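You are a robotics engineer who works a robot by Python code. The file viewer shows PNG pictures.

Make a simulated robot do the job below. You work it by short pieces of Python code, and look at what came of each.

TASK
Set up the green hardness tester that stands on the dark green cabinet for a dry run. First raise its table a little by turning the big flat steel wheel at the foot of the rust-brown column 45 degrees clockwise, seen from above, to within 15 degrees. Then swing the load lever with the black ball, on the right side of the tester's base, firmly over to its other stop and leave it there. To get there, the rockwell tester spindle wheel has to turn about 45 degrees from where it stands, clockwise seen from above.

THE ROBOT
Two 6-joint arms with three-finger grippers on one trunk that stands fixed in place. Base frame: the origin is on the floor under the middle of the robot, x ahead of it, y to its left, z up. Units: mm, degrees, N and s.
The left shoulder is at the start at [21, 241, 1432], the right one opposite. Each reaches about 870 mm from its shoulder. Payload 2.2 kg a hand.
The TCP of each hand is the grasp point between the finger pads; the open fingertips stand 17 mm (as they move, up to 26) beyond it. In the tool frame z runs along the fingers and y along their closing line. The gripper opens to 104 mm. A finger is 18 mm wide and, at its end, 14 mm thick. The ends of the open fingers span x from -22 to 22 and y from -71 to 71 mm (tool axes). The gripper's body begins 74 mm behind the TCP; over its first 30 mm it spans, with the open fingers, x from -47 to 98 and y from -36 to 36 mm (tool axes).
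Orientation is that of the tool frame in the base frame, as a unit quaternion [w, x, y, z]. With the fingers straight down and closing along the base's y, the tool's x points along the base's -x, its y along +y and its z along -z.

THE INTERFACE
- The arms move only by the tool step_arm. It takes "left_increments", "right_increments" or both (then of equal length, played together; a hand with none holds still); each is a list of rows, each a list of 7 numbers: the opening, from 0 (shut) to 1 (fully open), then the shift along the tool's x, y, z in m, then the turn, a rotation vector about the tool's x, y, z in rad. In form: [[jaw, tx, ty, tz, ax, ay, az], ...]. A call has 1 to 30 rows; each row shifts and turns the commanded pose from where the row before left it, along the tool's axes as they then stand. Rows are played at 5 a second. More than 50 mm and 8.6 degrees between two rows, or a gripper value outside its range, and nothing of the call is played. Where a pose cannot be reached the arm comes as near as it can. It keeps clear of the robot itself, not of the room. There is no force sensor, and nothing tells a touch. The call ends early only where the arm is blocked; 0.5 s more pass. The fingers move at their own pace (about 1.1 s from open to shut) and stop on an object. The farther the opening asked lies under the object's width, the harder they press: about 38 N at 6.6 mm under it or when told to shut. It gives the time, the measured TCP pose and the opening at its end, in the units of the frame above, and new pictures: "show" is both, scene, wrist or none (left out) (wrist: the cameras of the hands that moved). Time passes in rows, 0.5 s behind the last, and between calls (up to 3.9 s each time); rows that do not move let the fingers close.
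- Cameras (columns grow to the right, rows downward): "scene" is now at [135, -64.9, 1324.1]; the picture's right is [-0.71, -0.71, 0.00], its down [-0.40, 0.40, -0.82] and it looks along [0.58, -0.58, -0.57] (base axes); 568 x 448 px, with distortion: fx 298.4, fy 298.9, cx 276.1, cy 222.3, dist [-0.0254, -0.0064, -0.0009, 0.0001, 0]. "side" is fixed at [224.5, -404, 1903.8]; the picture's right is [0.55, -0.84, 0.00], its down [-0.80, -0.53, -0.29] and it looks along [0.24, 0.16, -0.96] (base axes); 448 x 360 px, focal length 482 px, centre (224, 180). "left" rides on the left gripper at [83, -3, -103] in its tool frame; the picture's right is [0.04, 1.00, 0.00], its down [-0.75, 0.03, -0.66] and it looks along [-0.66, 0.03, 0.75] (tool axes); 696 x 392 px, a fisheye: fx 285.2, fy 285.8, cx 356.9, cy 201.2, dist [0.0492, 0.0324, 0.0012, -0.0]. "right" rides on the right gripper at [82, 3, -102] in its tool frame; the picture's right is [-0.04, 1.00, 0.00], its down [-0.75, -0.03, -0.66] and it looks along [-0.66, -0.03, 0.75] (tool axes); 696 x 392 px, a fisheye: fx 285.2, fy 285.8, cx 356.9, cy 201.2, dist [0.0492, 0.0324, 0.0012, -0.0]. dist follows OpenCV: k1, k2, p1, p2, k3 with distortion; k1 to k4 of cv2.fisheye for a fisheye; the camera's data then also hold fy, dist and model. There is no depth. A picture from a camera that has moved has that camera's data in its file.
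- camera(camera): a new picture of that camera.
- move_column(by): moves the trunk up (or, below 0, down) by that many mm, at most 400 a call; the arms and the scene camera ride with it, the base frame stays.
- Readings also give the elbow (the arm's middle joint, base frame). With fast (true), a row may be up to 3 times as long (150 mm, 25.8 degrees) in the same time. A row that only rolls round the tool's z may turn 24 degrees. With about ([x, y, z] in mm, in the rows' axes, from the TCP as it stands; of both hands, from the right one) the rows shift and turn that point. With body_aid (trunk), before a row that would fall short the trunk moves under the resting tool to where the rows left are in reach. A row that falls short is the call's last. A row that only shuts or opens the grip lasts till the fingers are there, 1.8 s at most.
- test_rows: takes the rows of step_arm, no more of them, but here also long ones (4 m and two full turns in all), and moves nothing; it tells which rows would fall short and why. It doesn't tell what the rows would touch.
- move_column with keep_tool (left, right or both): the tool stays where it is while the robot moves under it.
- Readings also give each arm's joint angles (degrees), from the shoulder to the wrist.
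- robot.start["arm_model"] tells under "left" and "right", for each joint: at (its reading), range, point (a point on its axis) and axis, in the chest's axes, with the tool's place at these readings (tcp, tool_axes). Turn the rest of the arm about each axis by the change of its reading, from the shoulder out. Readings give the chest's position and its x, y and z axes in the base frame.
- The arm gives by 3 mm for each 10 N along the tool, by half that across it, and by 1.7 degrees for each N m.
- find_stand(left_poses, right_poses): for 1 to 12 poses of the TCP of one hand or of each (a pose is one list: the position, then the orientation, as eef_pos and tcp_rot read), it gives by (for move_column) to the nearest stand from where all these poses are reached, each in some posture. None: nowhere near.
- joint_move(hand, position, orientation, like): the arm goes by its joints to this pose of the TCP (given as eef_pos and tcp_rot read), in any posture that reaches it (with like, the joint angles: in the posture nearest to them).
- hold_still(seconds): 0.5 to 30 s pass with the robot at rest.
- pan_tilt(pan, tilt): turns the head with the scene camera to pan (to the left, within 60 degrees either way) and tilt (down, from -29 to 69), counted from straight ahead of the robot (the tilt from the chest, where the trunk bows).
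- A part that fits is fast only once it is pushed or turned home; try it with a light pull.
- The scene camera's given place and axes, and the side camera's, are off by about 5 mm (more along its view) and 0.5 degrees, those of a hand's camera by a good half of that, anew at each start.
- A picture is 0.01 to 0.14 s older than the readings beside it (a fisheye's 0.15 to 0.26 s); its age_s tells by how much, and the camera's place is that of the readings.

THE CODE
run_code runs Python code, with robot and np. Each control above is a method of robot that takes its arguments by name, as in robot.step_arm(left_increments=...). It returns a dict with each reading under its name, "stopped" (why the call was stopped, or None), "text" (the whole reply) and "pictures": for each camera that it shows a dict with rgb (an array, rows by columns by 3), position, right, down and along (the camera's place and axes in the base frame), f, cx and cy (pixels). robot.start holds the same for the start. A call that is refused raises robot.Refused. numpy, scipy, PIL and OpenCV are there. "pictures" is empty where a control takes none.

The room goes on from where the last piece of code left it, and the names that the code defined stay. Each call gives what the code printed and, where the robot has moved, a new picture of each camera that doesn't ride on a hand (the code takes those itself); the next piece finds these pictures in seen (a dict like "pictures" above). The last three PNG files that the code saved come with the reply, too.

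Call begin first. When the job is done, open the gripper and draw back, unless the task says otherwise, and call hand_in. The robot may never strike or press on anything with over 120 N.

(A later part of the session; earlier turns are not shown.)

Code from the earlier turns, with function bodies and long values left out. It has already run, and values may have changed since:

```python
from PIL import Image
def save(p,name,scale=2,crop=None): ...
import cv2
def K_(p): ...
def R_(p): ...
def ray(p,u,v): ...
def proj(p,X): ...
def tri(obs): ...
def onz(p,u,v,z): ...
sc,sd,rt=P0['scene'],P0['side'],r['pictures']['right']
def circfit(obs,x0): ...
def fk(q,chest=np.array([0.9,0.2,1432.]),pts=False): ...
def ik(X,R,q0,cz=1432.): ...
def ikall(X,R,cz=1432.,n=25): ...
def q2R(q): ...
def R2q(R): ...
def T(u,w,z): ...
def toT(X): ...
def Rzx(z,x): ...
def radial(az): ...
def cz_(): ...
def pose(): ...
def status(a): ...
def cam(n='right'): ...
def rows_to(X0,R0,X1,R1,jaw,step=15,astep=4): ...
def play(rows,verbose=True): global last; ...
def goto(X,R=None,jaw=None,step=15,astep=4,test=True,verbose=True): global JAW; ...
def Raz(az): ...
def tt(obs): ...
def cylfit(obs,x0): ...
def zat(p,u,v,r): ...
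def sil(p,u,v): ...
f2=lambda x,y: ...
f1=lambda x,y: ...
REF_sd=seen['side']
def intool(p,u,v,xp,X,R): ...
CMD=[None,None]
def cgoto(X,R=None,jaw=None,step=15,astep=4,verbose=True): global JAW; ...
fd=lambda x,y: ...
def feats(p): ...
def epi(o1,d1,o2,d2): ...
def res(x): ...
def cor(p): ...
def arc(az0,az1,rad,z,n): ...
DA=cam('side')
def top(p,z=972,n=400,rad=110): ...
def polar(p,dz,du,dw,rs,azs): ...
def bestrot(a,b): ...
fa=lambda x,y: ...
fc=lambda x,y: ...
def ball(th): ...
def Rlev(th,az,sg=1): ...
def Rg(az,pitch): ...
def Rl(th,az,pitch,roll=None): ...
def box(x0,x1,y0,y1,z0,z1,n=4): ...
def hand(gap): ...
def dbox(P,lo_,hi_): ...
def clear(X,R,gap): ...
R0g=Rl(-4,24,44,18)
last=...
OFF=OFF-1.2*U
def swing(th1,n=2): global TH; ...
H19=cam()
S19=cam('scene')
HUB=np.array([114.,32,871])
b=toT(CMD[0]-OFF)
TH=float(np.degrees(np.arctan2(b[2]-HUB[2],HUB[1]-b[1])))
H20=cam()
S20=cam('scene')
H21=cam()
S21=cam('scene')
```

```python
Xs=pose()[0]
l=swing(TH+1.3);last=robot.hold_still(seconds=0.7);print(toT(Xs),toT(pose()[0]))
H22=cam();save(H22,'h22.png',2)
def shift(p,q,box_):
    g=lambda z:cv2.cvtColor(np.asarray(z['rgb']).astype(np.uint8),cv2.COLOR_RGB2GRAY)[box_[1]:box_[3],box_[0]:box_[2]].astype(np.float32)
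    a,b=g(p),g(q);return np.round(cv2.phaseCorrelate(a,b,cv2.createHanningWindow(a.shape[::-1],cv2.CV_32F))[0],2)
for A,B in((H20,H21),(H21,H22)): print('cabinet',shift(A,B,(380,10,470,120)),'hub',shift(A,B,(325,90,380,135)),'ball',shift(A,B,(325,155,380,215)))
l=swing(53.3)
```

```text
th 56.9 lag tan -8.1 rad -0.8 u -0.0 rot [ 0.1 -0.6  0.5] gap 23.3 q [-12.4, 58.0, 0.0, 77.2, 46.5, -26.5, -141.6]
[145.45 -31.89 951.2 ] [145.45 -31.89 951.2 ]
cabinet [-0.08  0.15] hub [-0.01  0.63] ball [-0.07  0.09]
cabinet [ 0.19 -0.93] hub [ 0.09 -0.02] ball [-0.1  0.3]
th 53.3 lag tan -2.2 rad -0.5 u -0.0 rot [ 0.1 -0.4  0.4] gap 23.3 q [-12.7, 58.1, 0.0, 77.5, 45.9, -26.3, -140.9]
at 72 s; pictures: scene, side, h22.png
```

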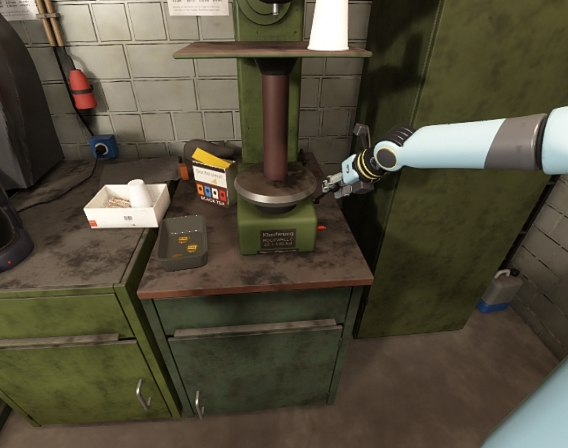

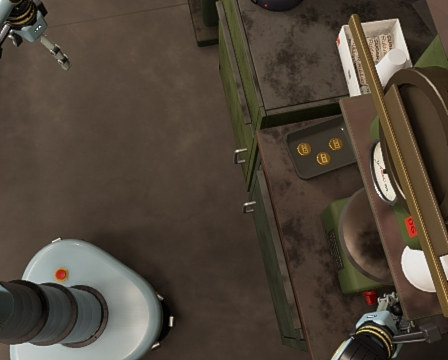

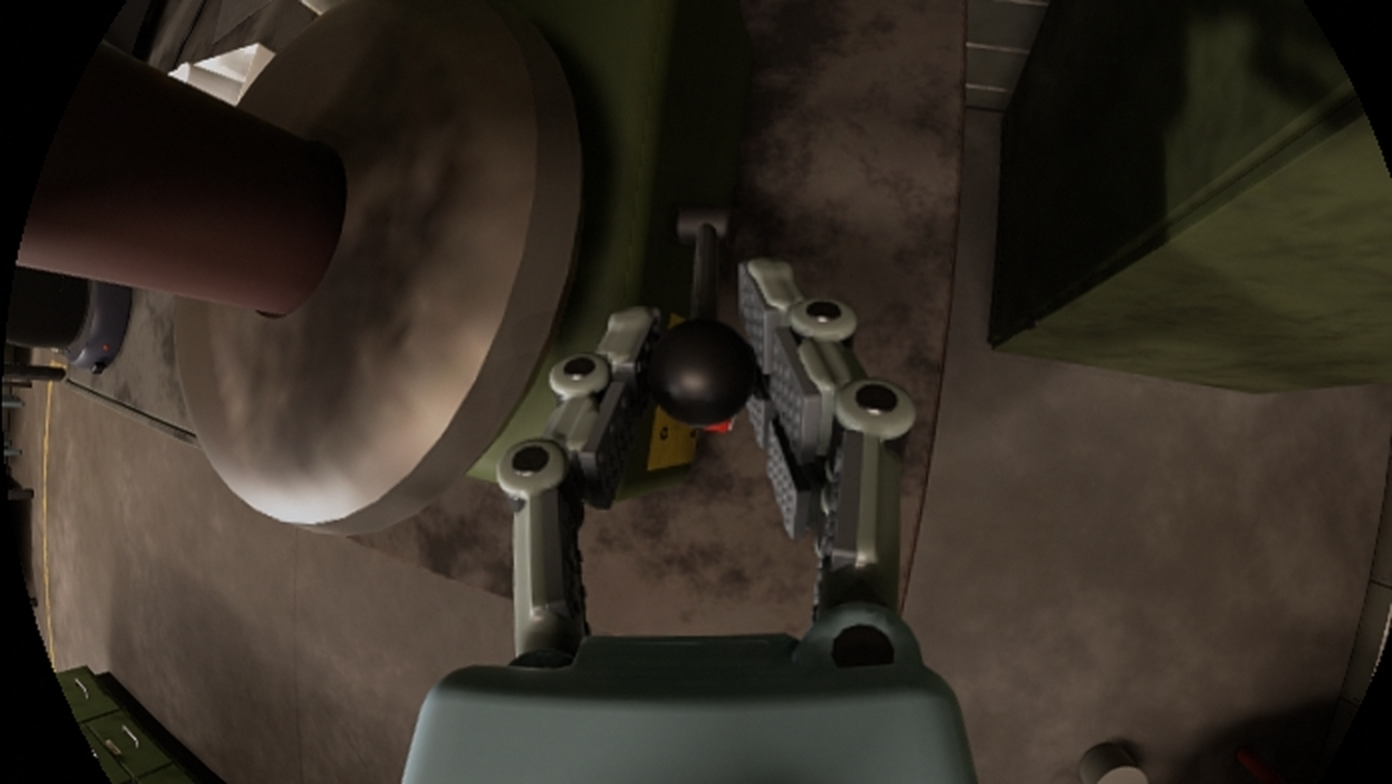

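```python
JAW=0.35;play([[JAW,0,0,0,0,0,0]]*3)
cgoto(CMD[0]+1.5*R0g[:,1],R0g)
last=robot.hold_still(seconds=1.5)
H23=cam();save(H23,'h23.png',2);S23=cam('scene');save(S23,'s23.png',8,(280,130,400,220))
print('hub',shift(H20,H23,(325,90,380,135)),'ball',shift(H20,H23,(325,155,380,215)))
```

```text
t 72.8 stop None uwz [145.  -30.2 952.9] gap 36.0 q [-12.8, 58.3, 0.0, 77.5, 45.5, -25.9, -140.5] elb [ 349. -430. 1221.] cz 1402.9
  x [0.017 0.73  0.683] y [ 0.955  0.191 -0.227] z [-0.296  0.656 -0.694]
t 73.5 stop None uwz [147.9 -29.8 952.7] gap 36.2 q [-12.9, 58.5, 0.0, 77.3, 46.0, -25.6, -140.8] elb [ 349. -430. 1220.] cz 1402.9
  x [0.018 0.731 0.682] y [ 0.955  0.188 -0.227] z [-0.295  0.655 -0.695]
hub [-3.18  4.56] ball [-5.34  3.93]
at 75 s; pictures: scene, side, h23.png, s23.png
```

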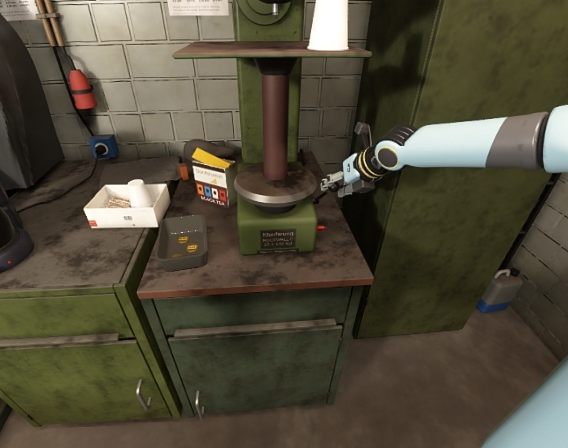

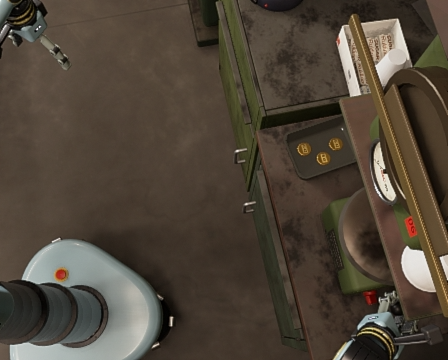

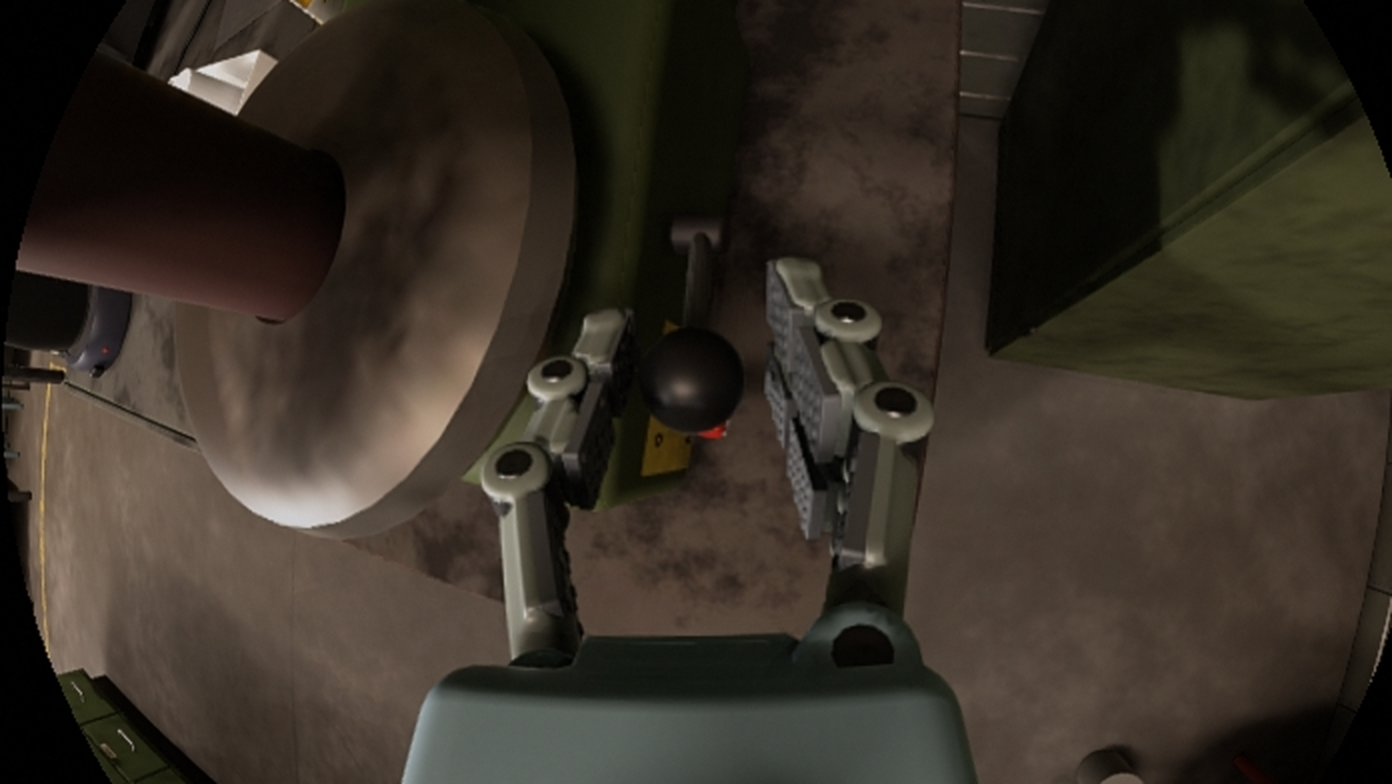

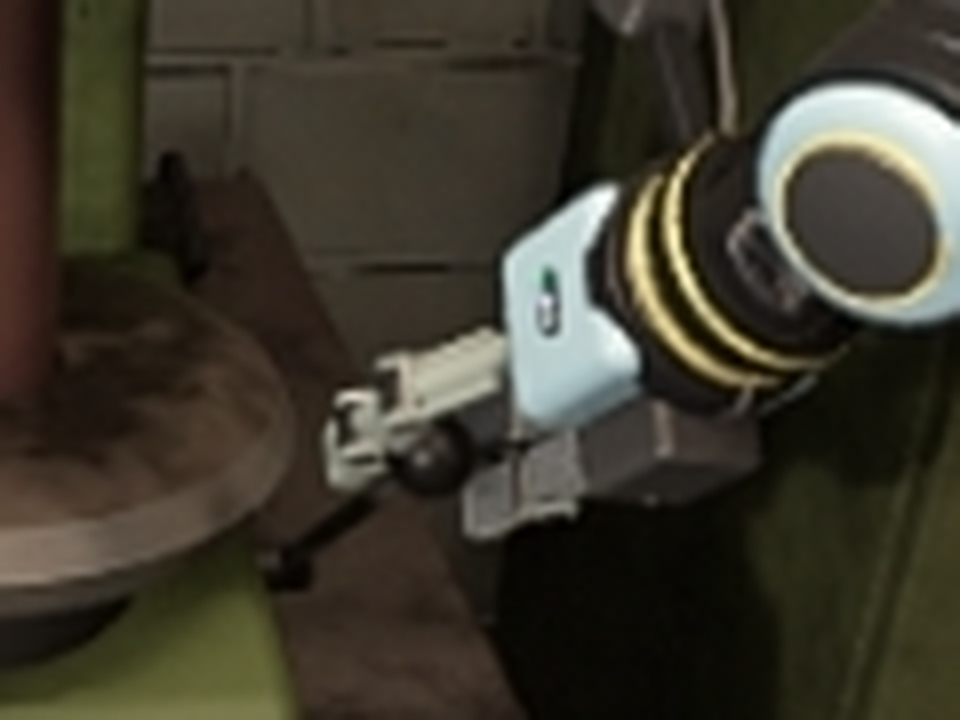

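```python
cgoto(CMD[0]-50*R0g[:,2]-0.5*R0g[:,1],R0g,step=6)
H24=cam();save(H24,'h24.png',2);S24=cam('scene');save(S24,'s24.png',8,(280,130,400,220))
Xout=T(200,-170,975)
print(robot.test_rows(right_increments=rows_to(CMD[0],CMD[1],Xout,Rl(0,24,25,18),0.35,15))['text'])
```

```text
t 77.3 stop None uwz [160.  -63.1 987.6] gap 35.9 q [-34.5, 77.3, 0.0, 90.2, 22.9, -18.7, -93.8] elb [ 384. -403. 1323.] cz 1402.9
  x [0.018 0.73  0.683] y [ 0.955  0.189 -0.228] z [-0.295  0.657 -0.694]
right hand would fall short: row 2, 3, 4, 5, 6, 7, 8 (row 2: the arm can't take that pose from this posture; short by 8.0 mm and 1.0 degrees; another posture of the arm reaches the last pose; with body_aid the robot looks for a place from which the rows are in reach)
at 77 s; pictures: scene, side, h24.png, s24.png
```

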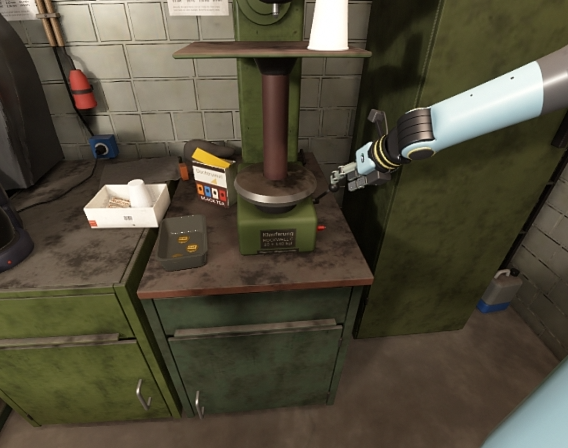

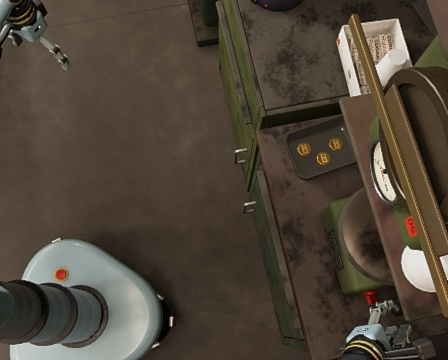

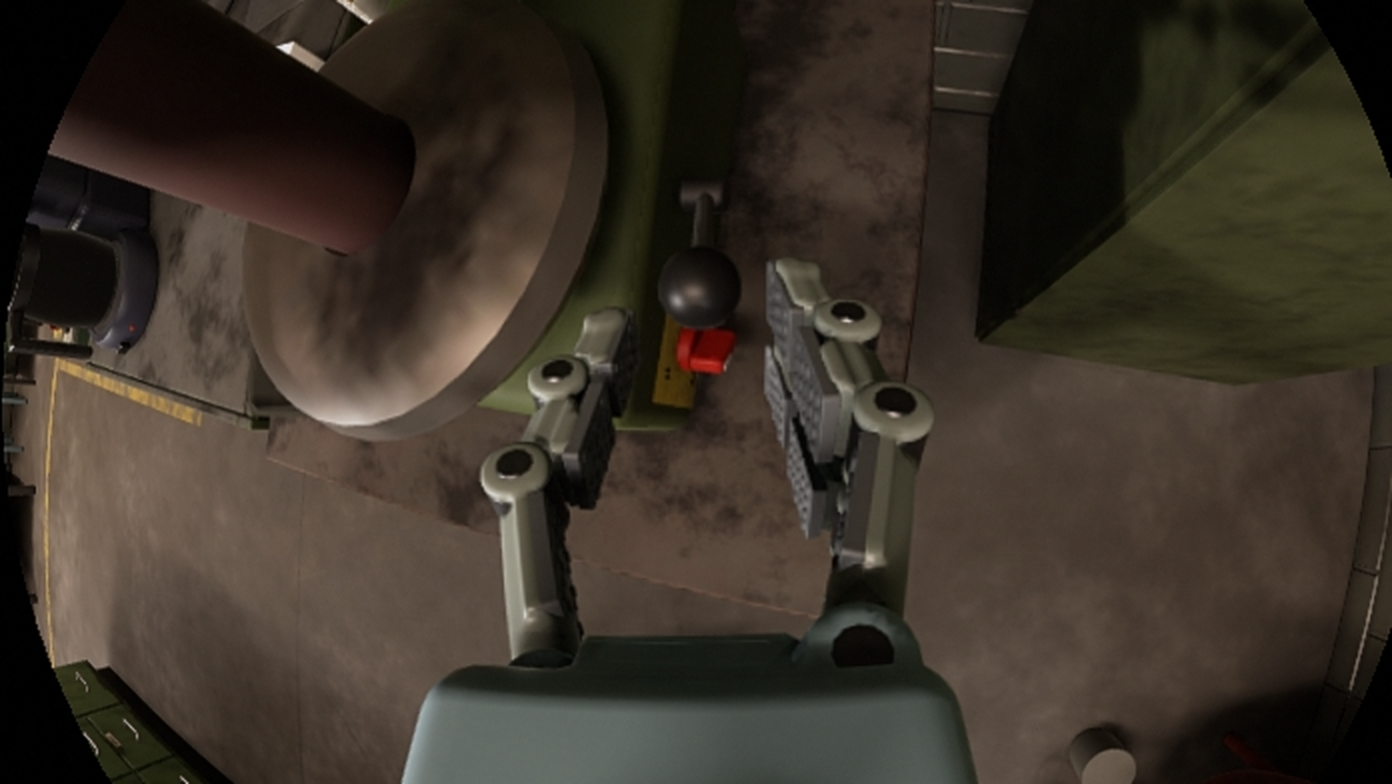

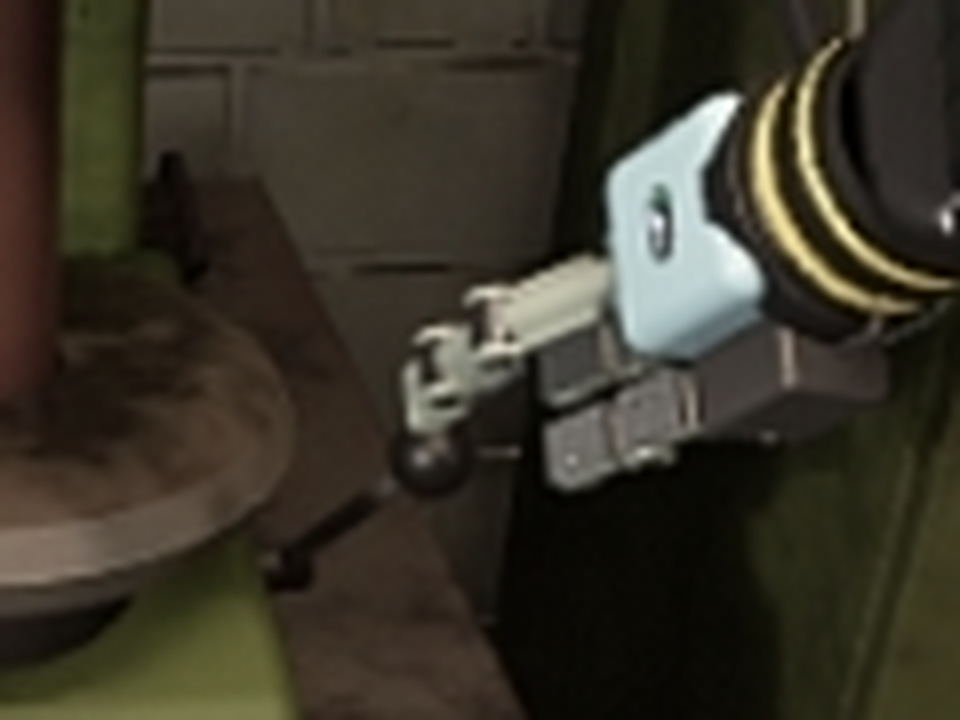

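```python
last=robot.hold_still(seconds=8);H25=cam()
print('hub',shift(H24,H25,(325,80,380,120)),'ball',shift(H24,H25,(322,116,378,172)))
last=robot.move_column(by=95,keep_tool='right');status(last)
CMD[0],CMD[1]=pose()
Xout=T(190,-200,1000);Rout=Rl(0,20,35,18)
tx=robot.test_rows(right_increments=rows_to(CMD[0],CMD[1],Xout,Rout,0.35,15))['text'];print(tx)
if 'every row' in tx:
    cgoto(Xout,Rout,step=15)
    JAW=1.0;play([[1.0,0,0,0,0,0,0]]*2)
```

```text
hub [ 0.5  -1.17] ball [ 0.6  -1.73]
t 87.4 stop None uwz [161.5 -61.8 988.8] gap 36.3 q [-15.4, 52.2, 0.0, 73.9, 42.2, -20.0, -142.9] elb [ 347. -457. 1286.] cz 1494.4
  x [0.017 0.731 0.682] y [ 0.956  0.188 -0.226] z [-0.293  0.656 -0.695]
every row is in reach
t 89.8 stop None uwz [ 189.7 -201.6 1000.1] gap 35.7 q [-47.8, 57.1, 0.0, 100.2, -42.3, -29.3, -47.9] elb [ 419. -510. 1348.] cz 1494.5
  x [0.099 0.614 0.783] y [ 0.955  0.161 -0.247] z [-0.278  0.773 -0.571]
t 91.0 stop None uwz [ 190.7 -200.3 1000.8] gap 104.2 q [-47.8, 57.2, 0.0, 100.1, -42.1, -29.3, -47.9] elb [ 423. -507. 1348.] cz 1494.5
  x [0.099 0.617 0.781] y [ 0.955  0.161 -0.248] z [-0.279  0.77  -0.573]
at 91 s; pictures: scene, side
```

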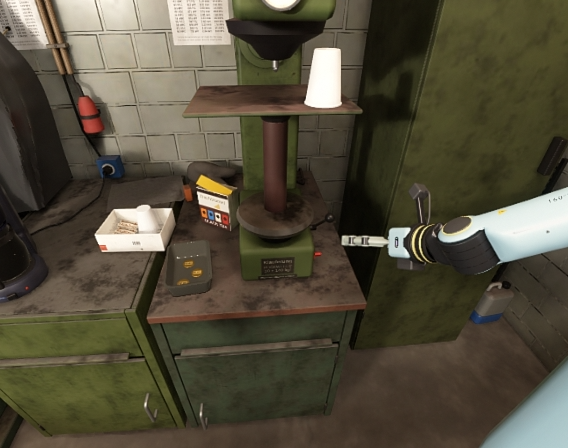

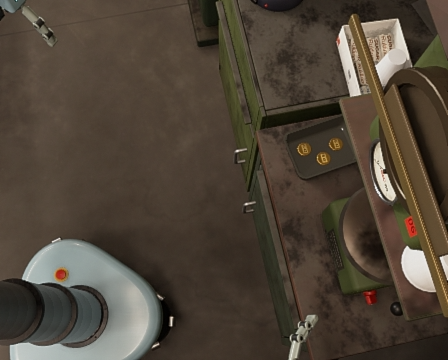

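```python
HF=cam();hf=cor(HF);DF=cam('side');SF=cam('scene');h24=cor(H24);h22=cor(H22)
save(HF,'hf.png',2)
print('pred at stop',proj(hf,ball(52))*2,proj(h24,ball(52))*2,proj(h22,ball(52))*2)
for dw,du in((-6,-4),(-8,-2)):
    pa=lambda p:polar(p,0,du,dw,np.arange(60,86),np.arange(-50,55))
    print('start->now',bestrot(pa(REF_sd),pa(DF)),'after wheel->now',bestrot(pa(DA),pa(DF)))
a=np.hstack([np.asarray(p['rgb'])[170:340,300:448] for p in (sd,DA,DF)]).astype(np.uint8)
Image.fromarray(a).resize((a.shape[1]*3,a.shape[0]*3),Image.LANCZOS).save('cmp.png')
save(SF,'sf.png',4,(170,30,400,320))
```

```text
pred at stop [[688.152  39.591]] [[702.55 278.82]] [[703.838 363.99 ]]
start->now (41, np.float64(0.79)) after wheel->now (0, np.float64(0.99))
start->now (43, np.float64(0.75)) after wheel->now (0, np.float64(0.99))
at 91 s; pictures: hf.png, cmp.png, sf.png
```

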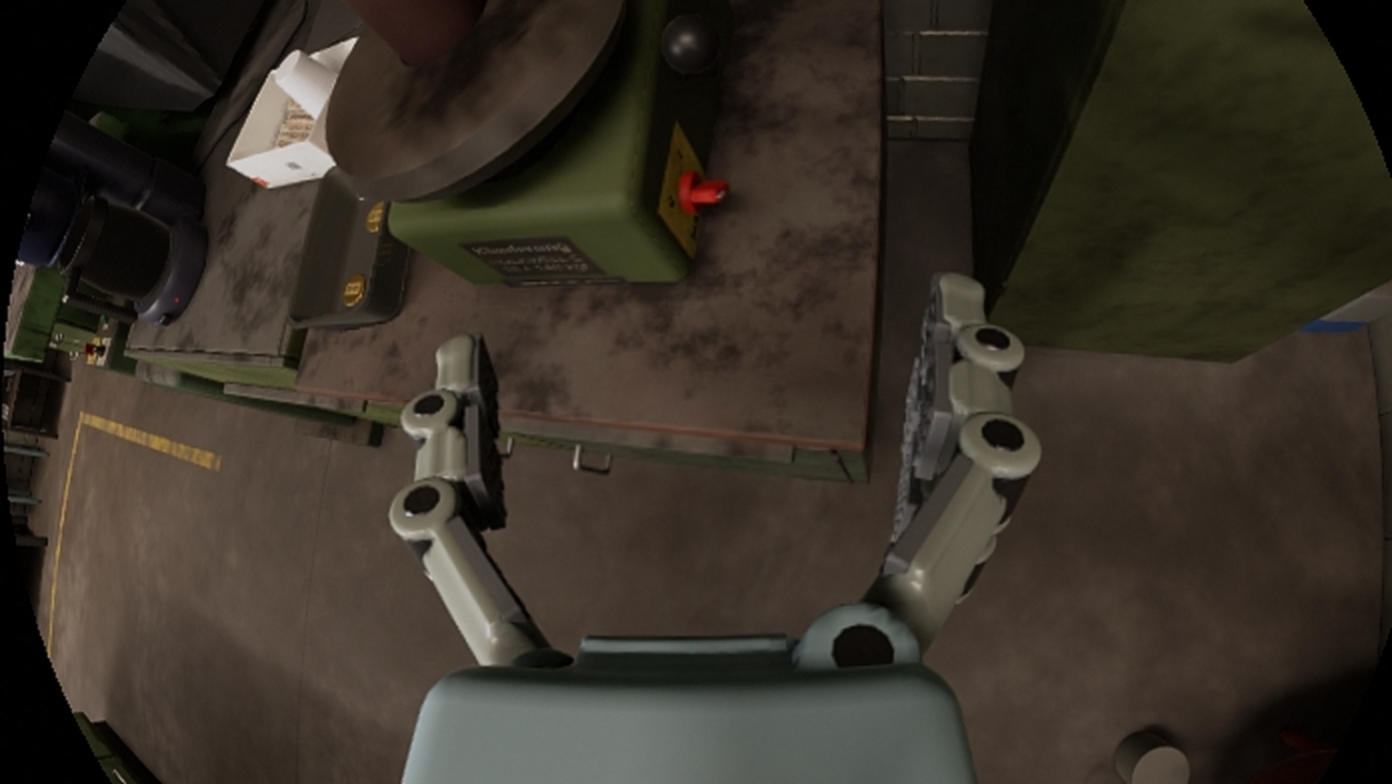

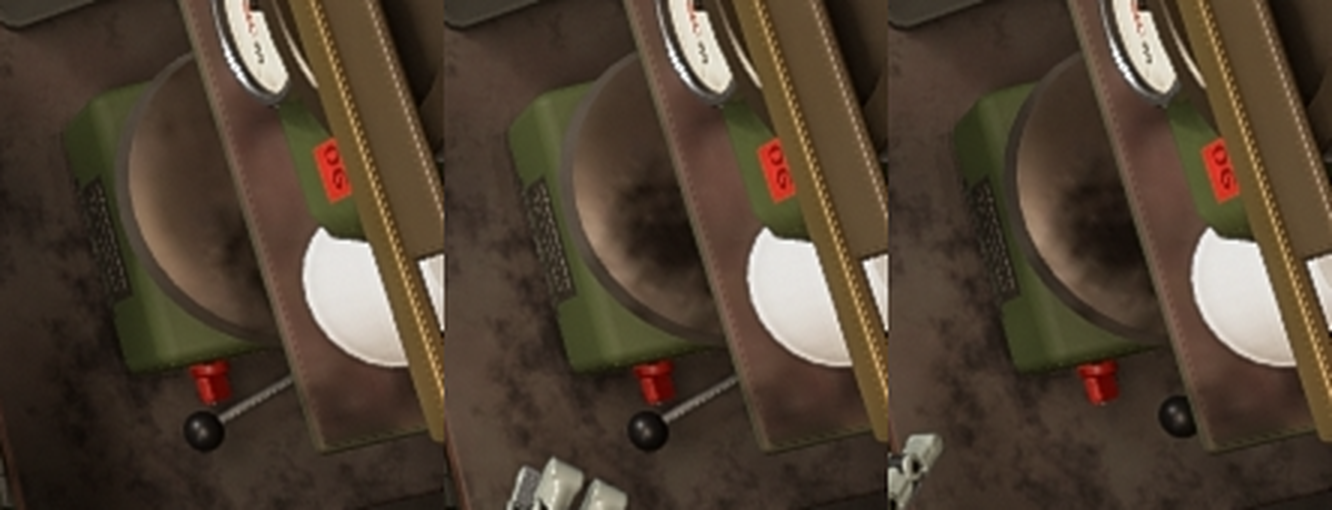

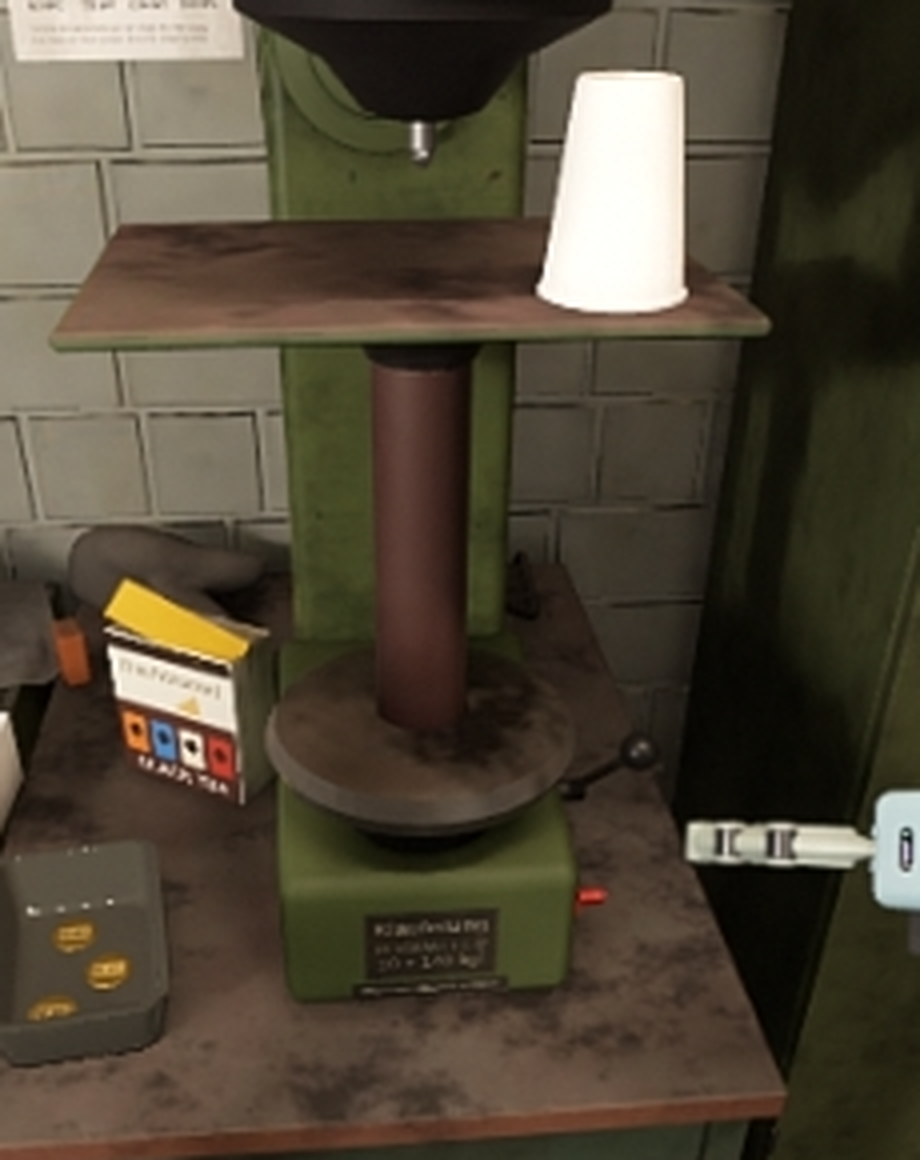

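Request:
hand_in()

```text
Handed in.
```

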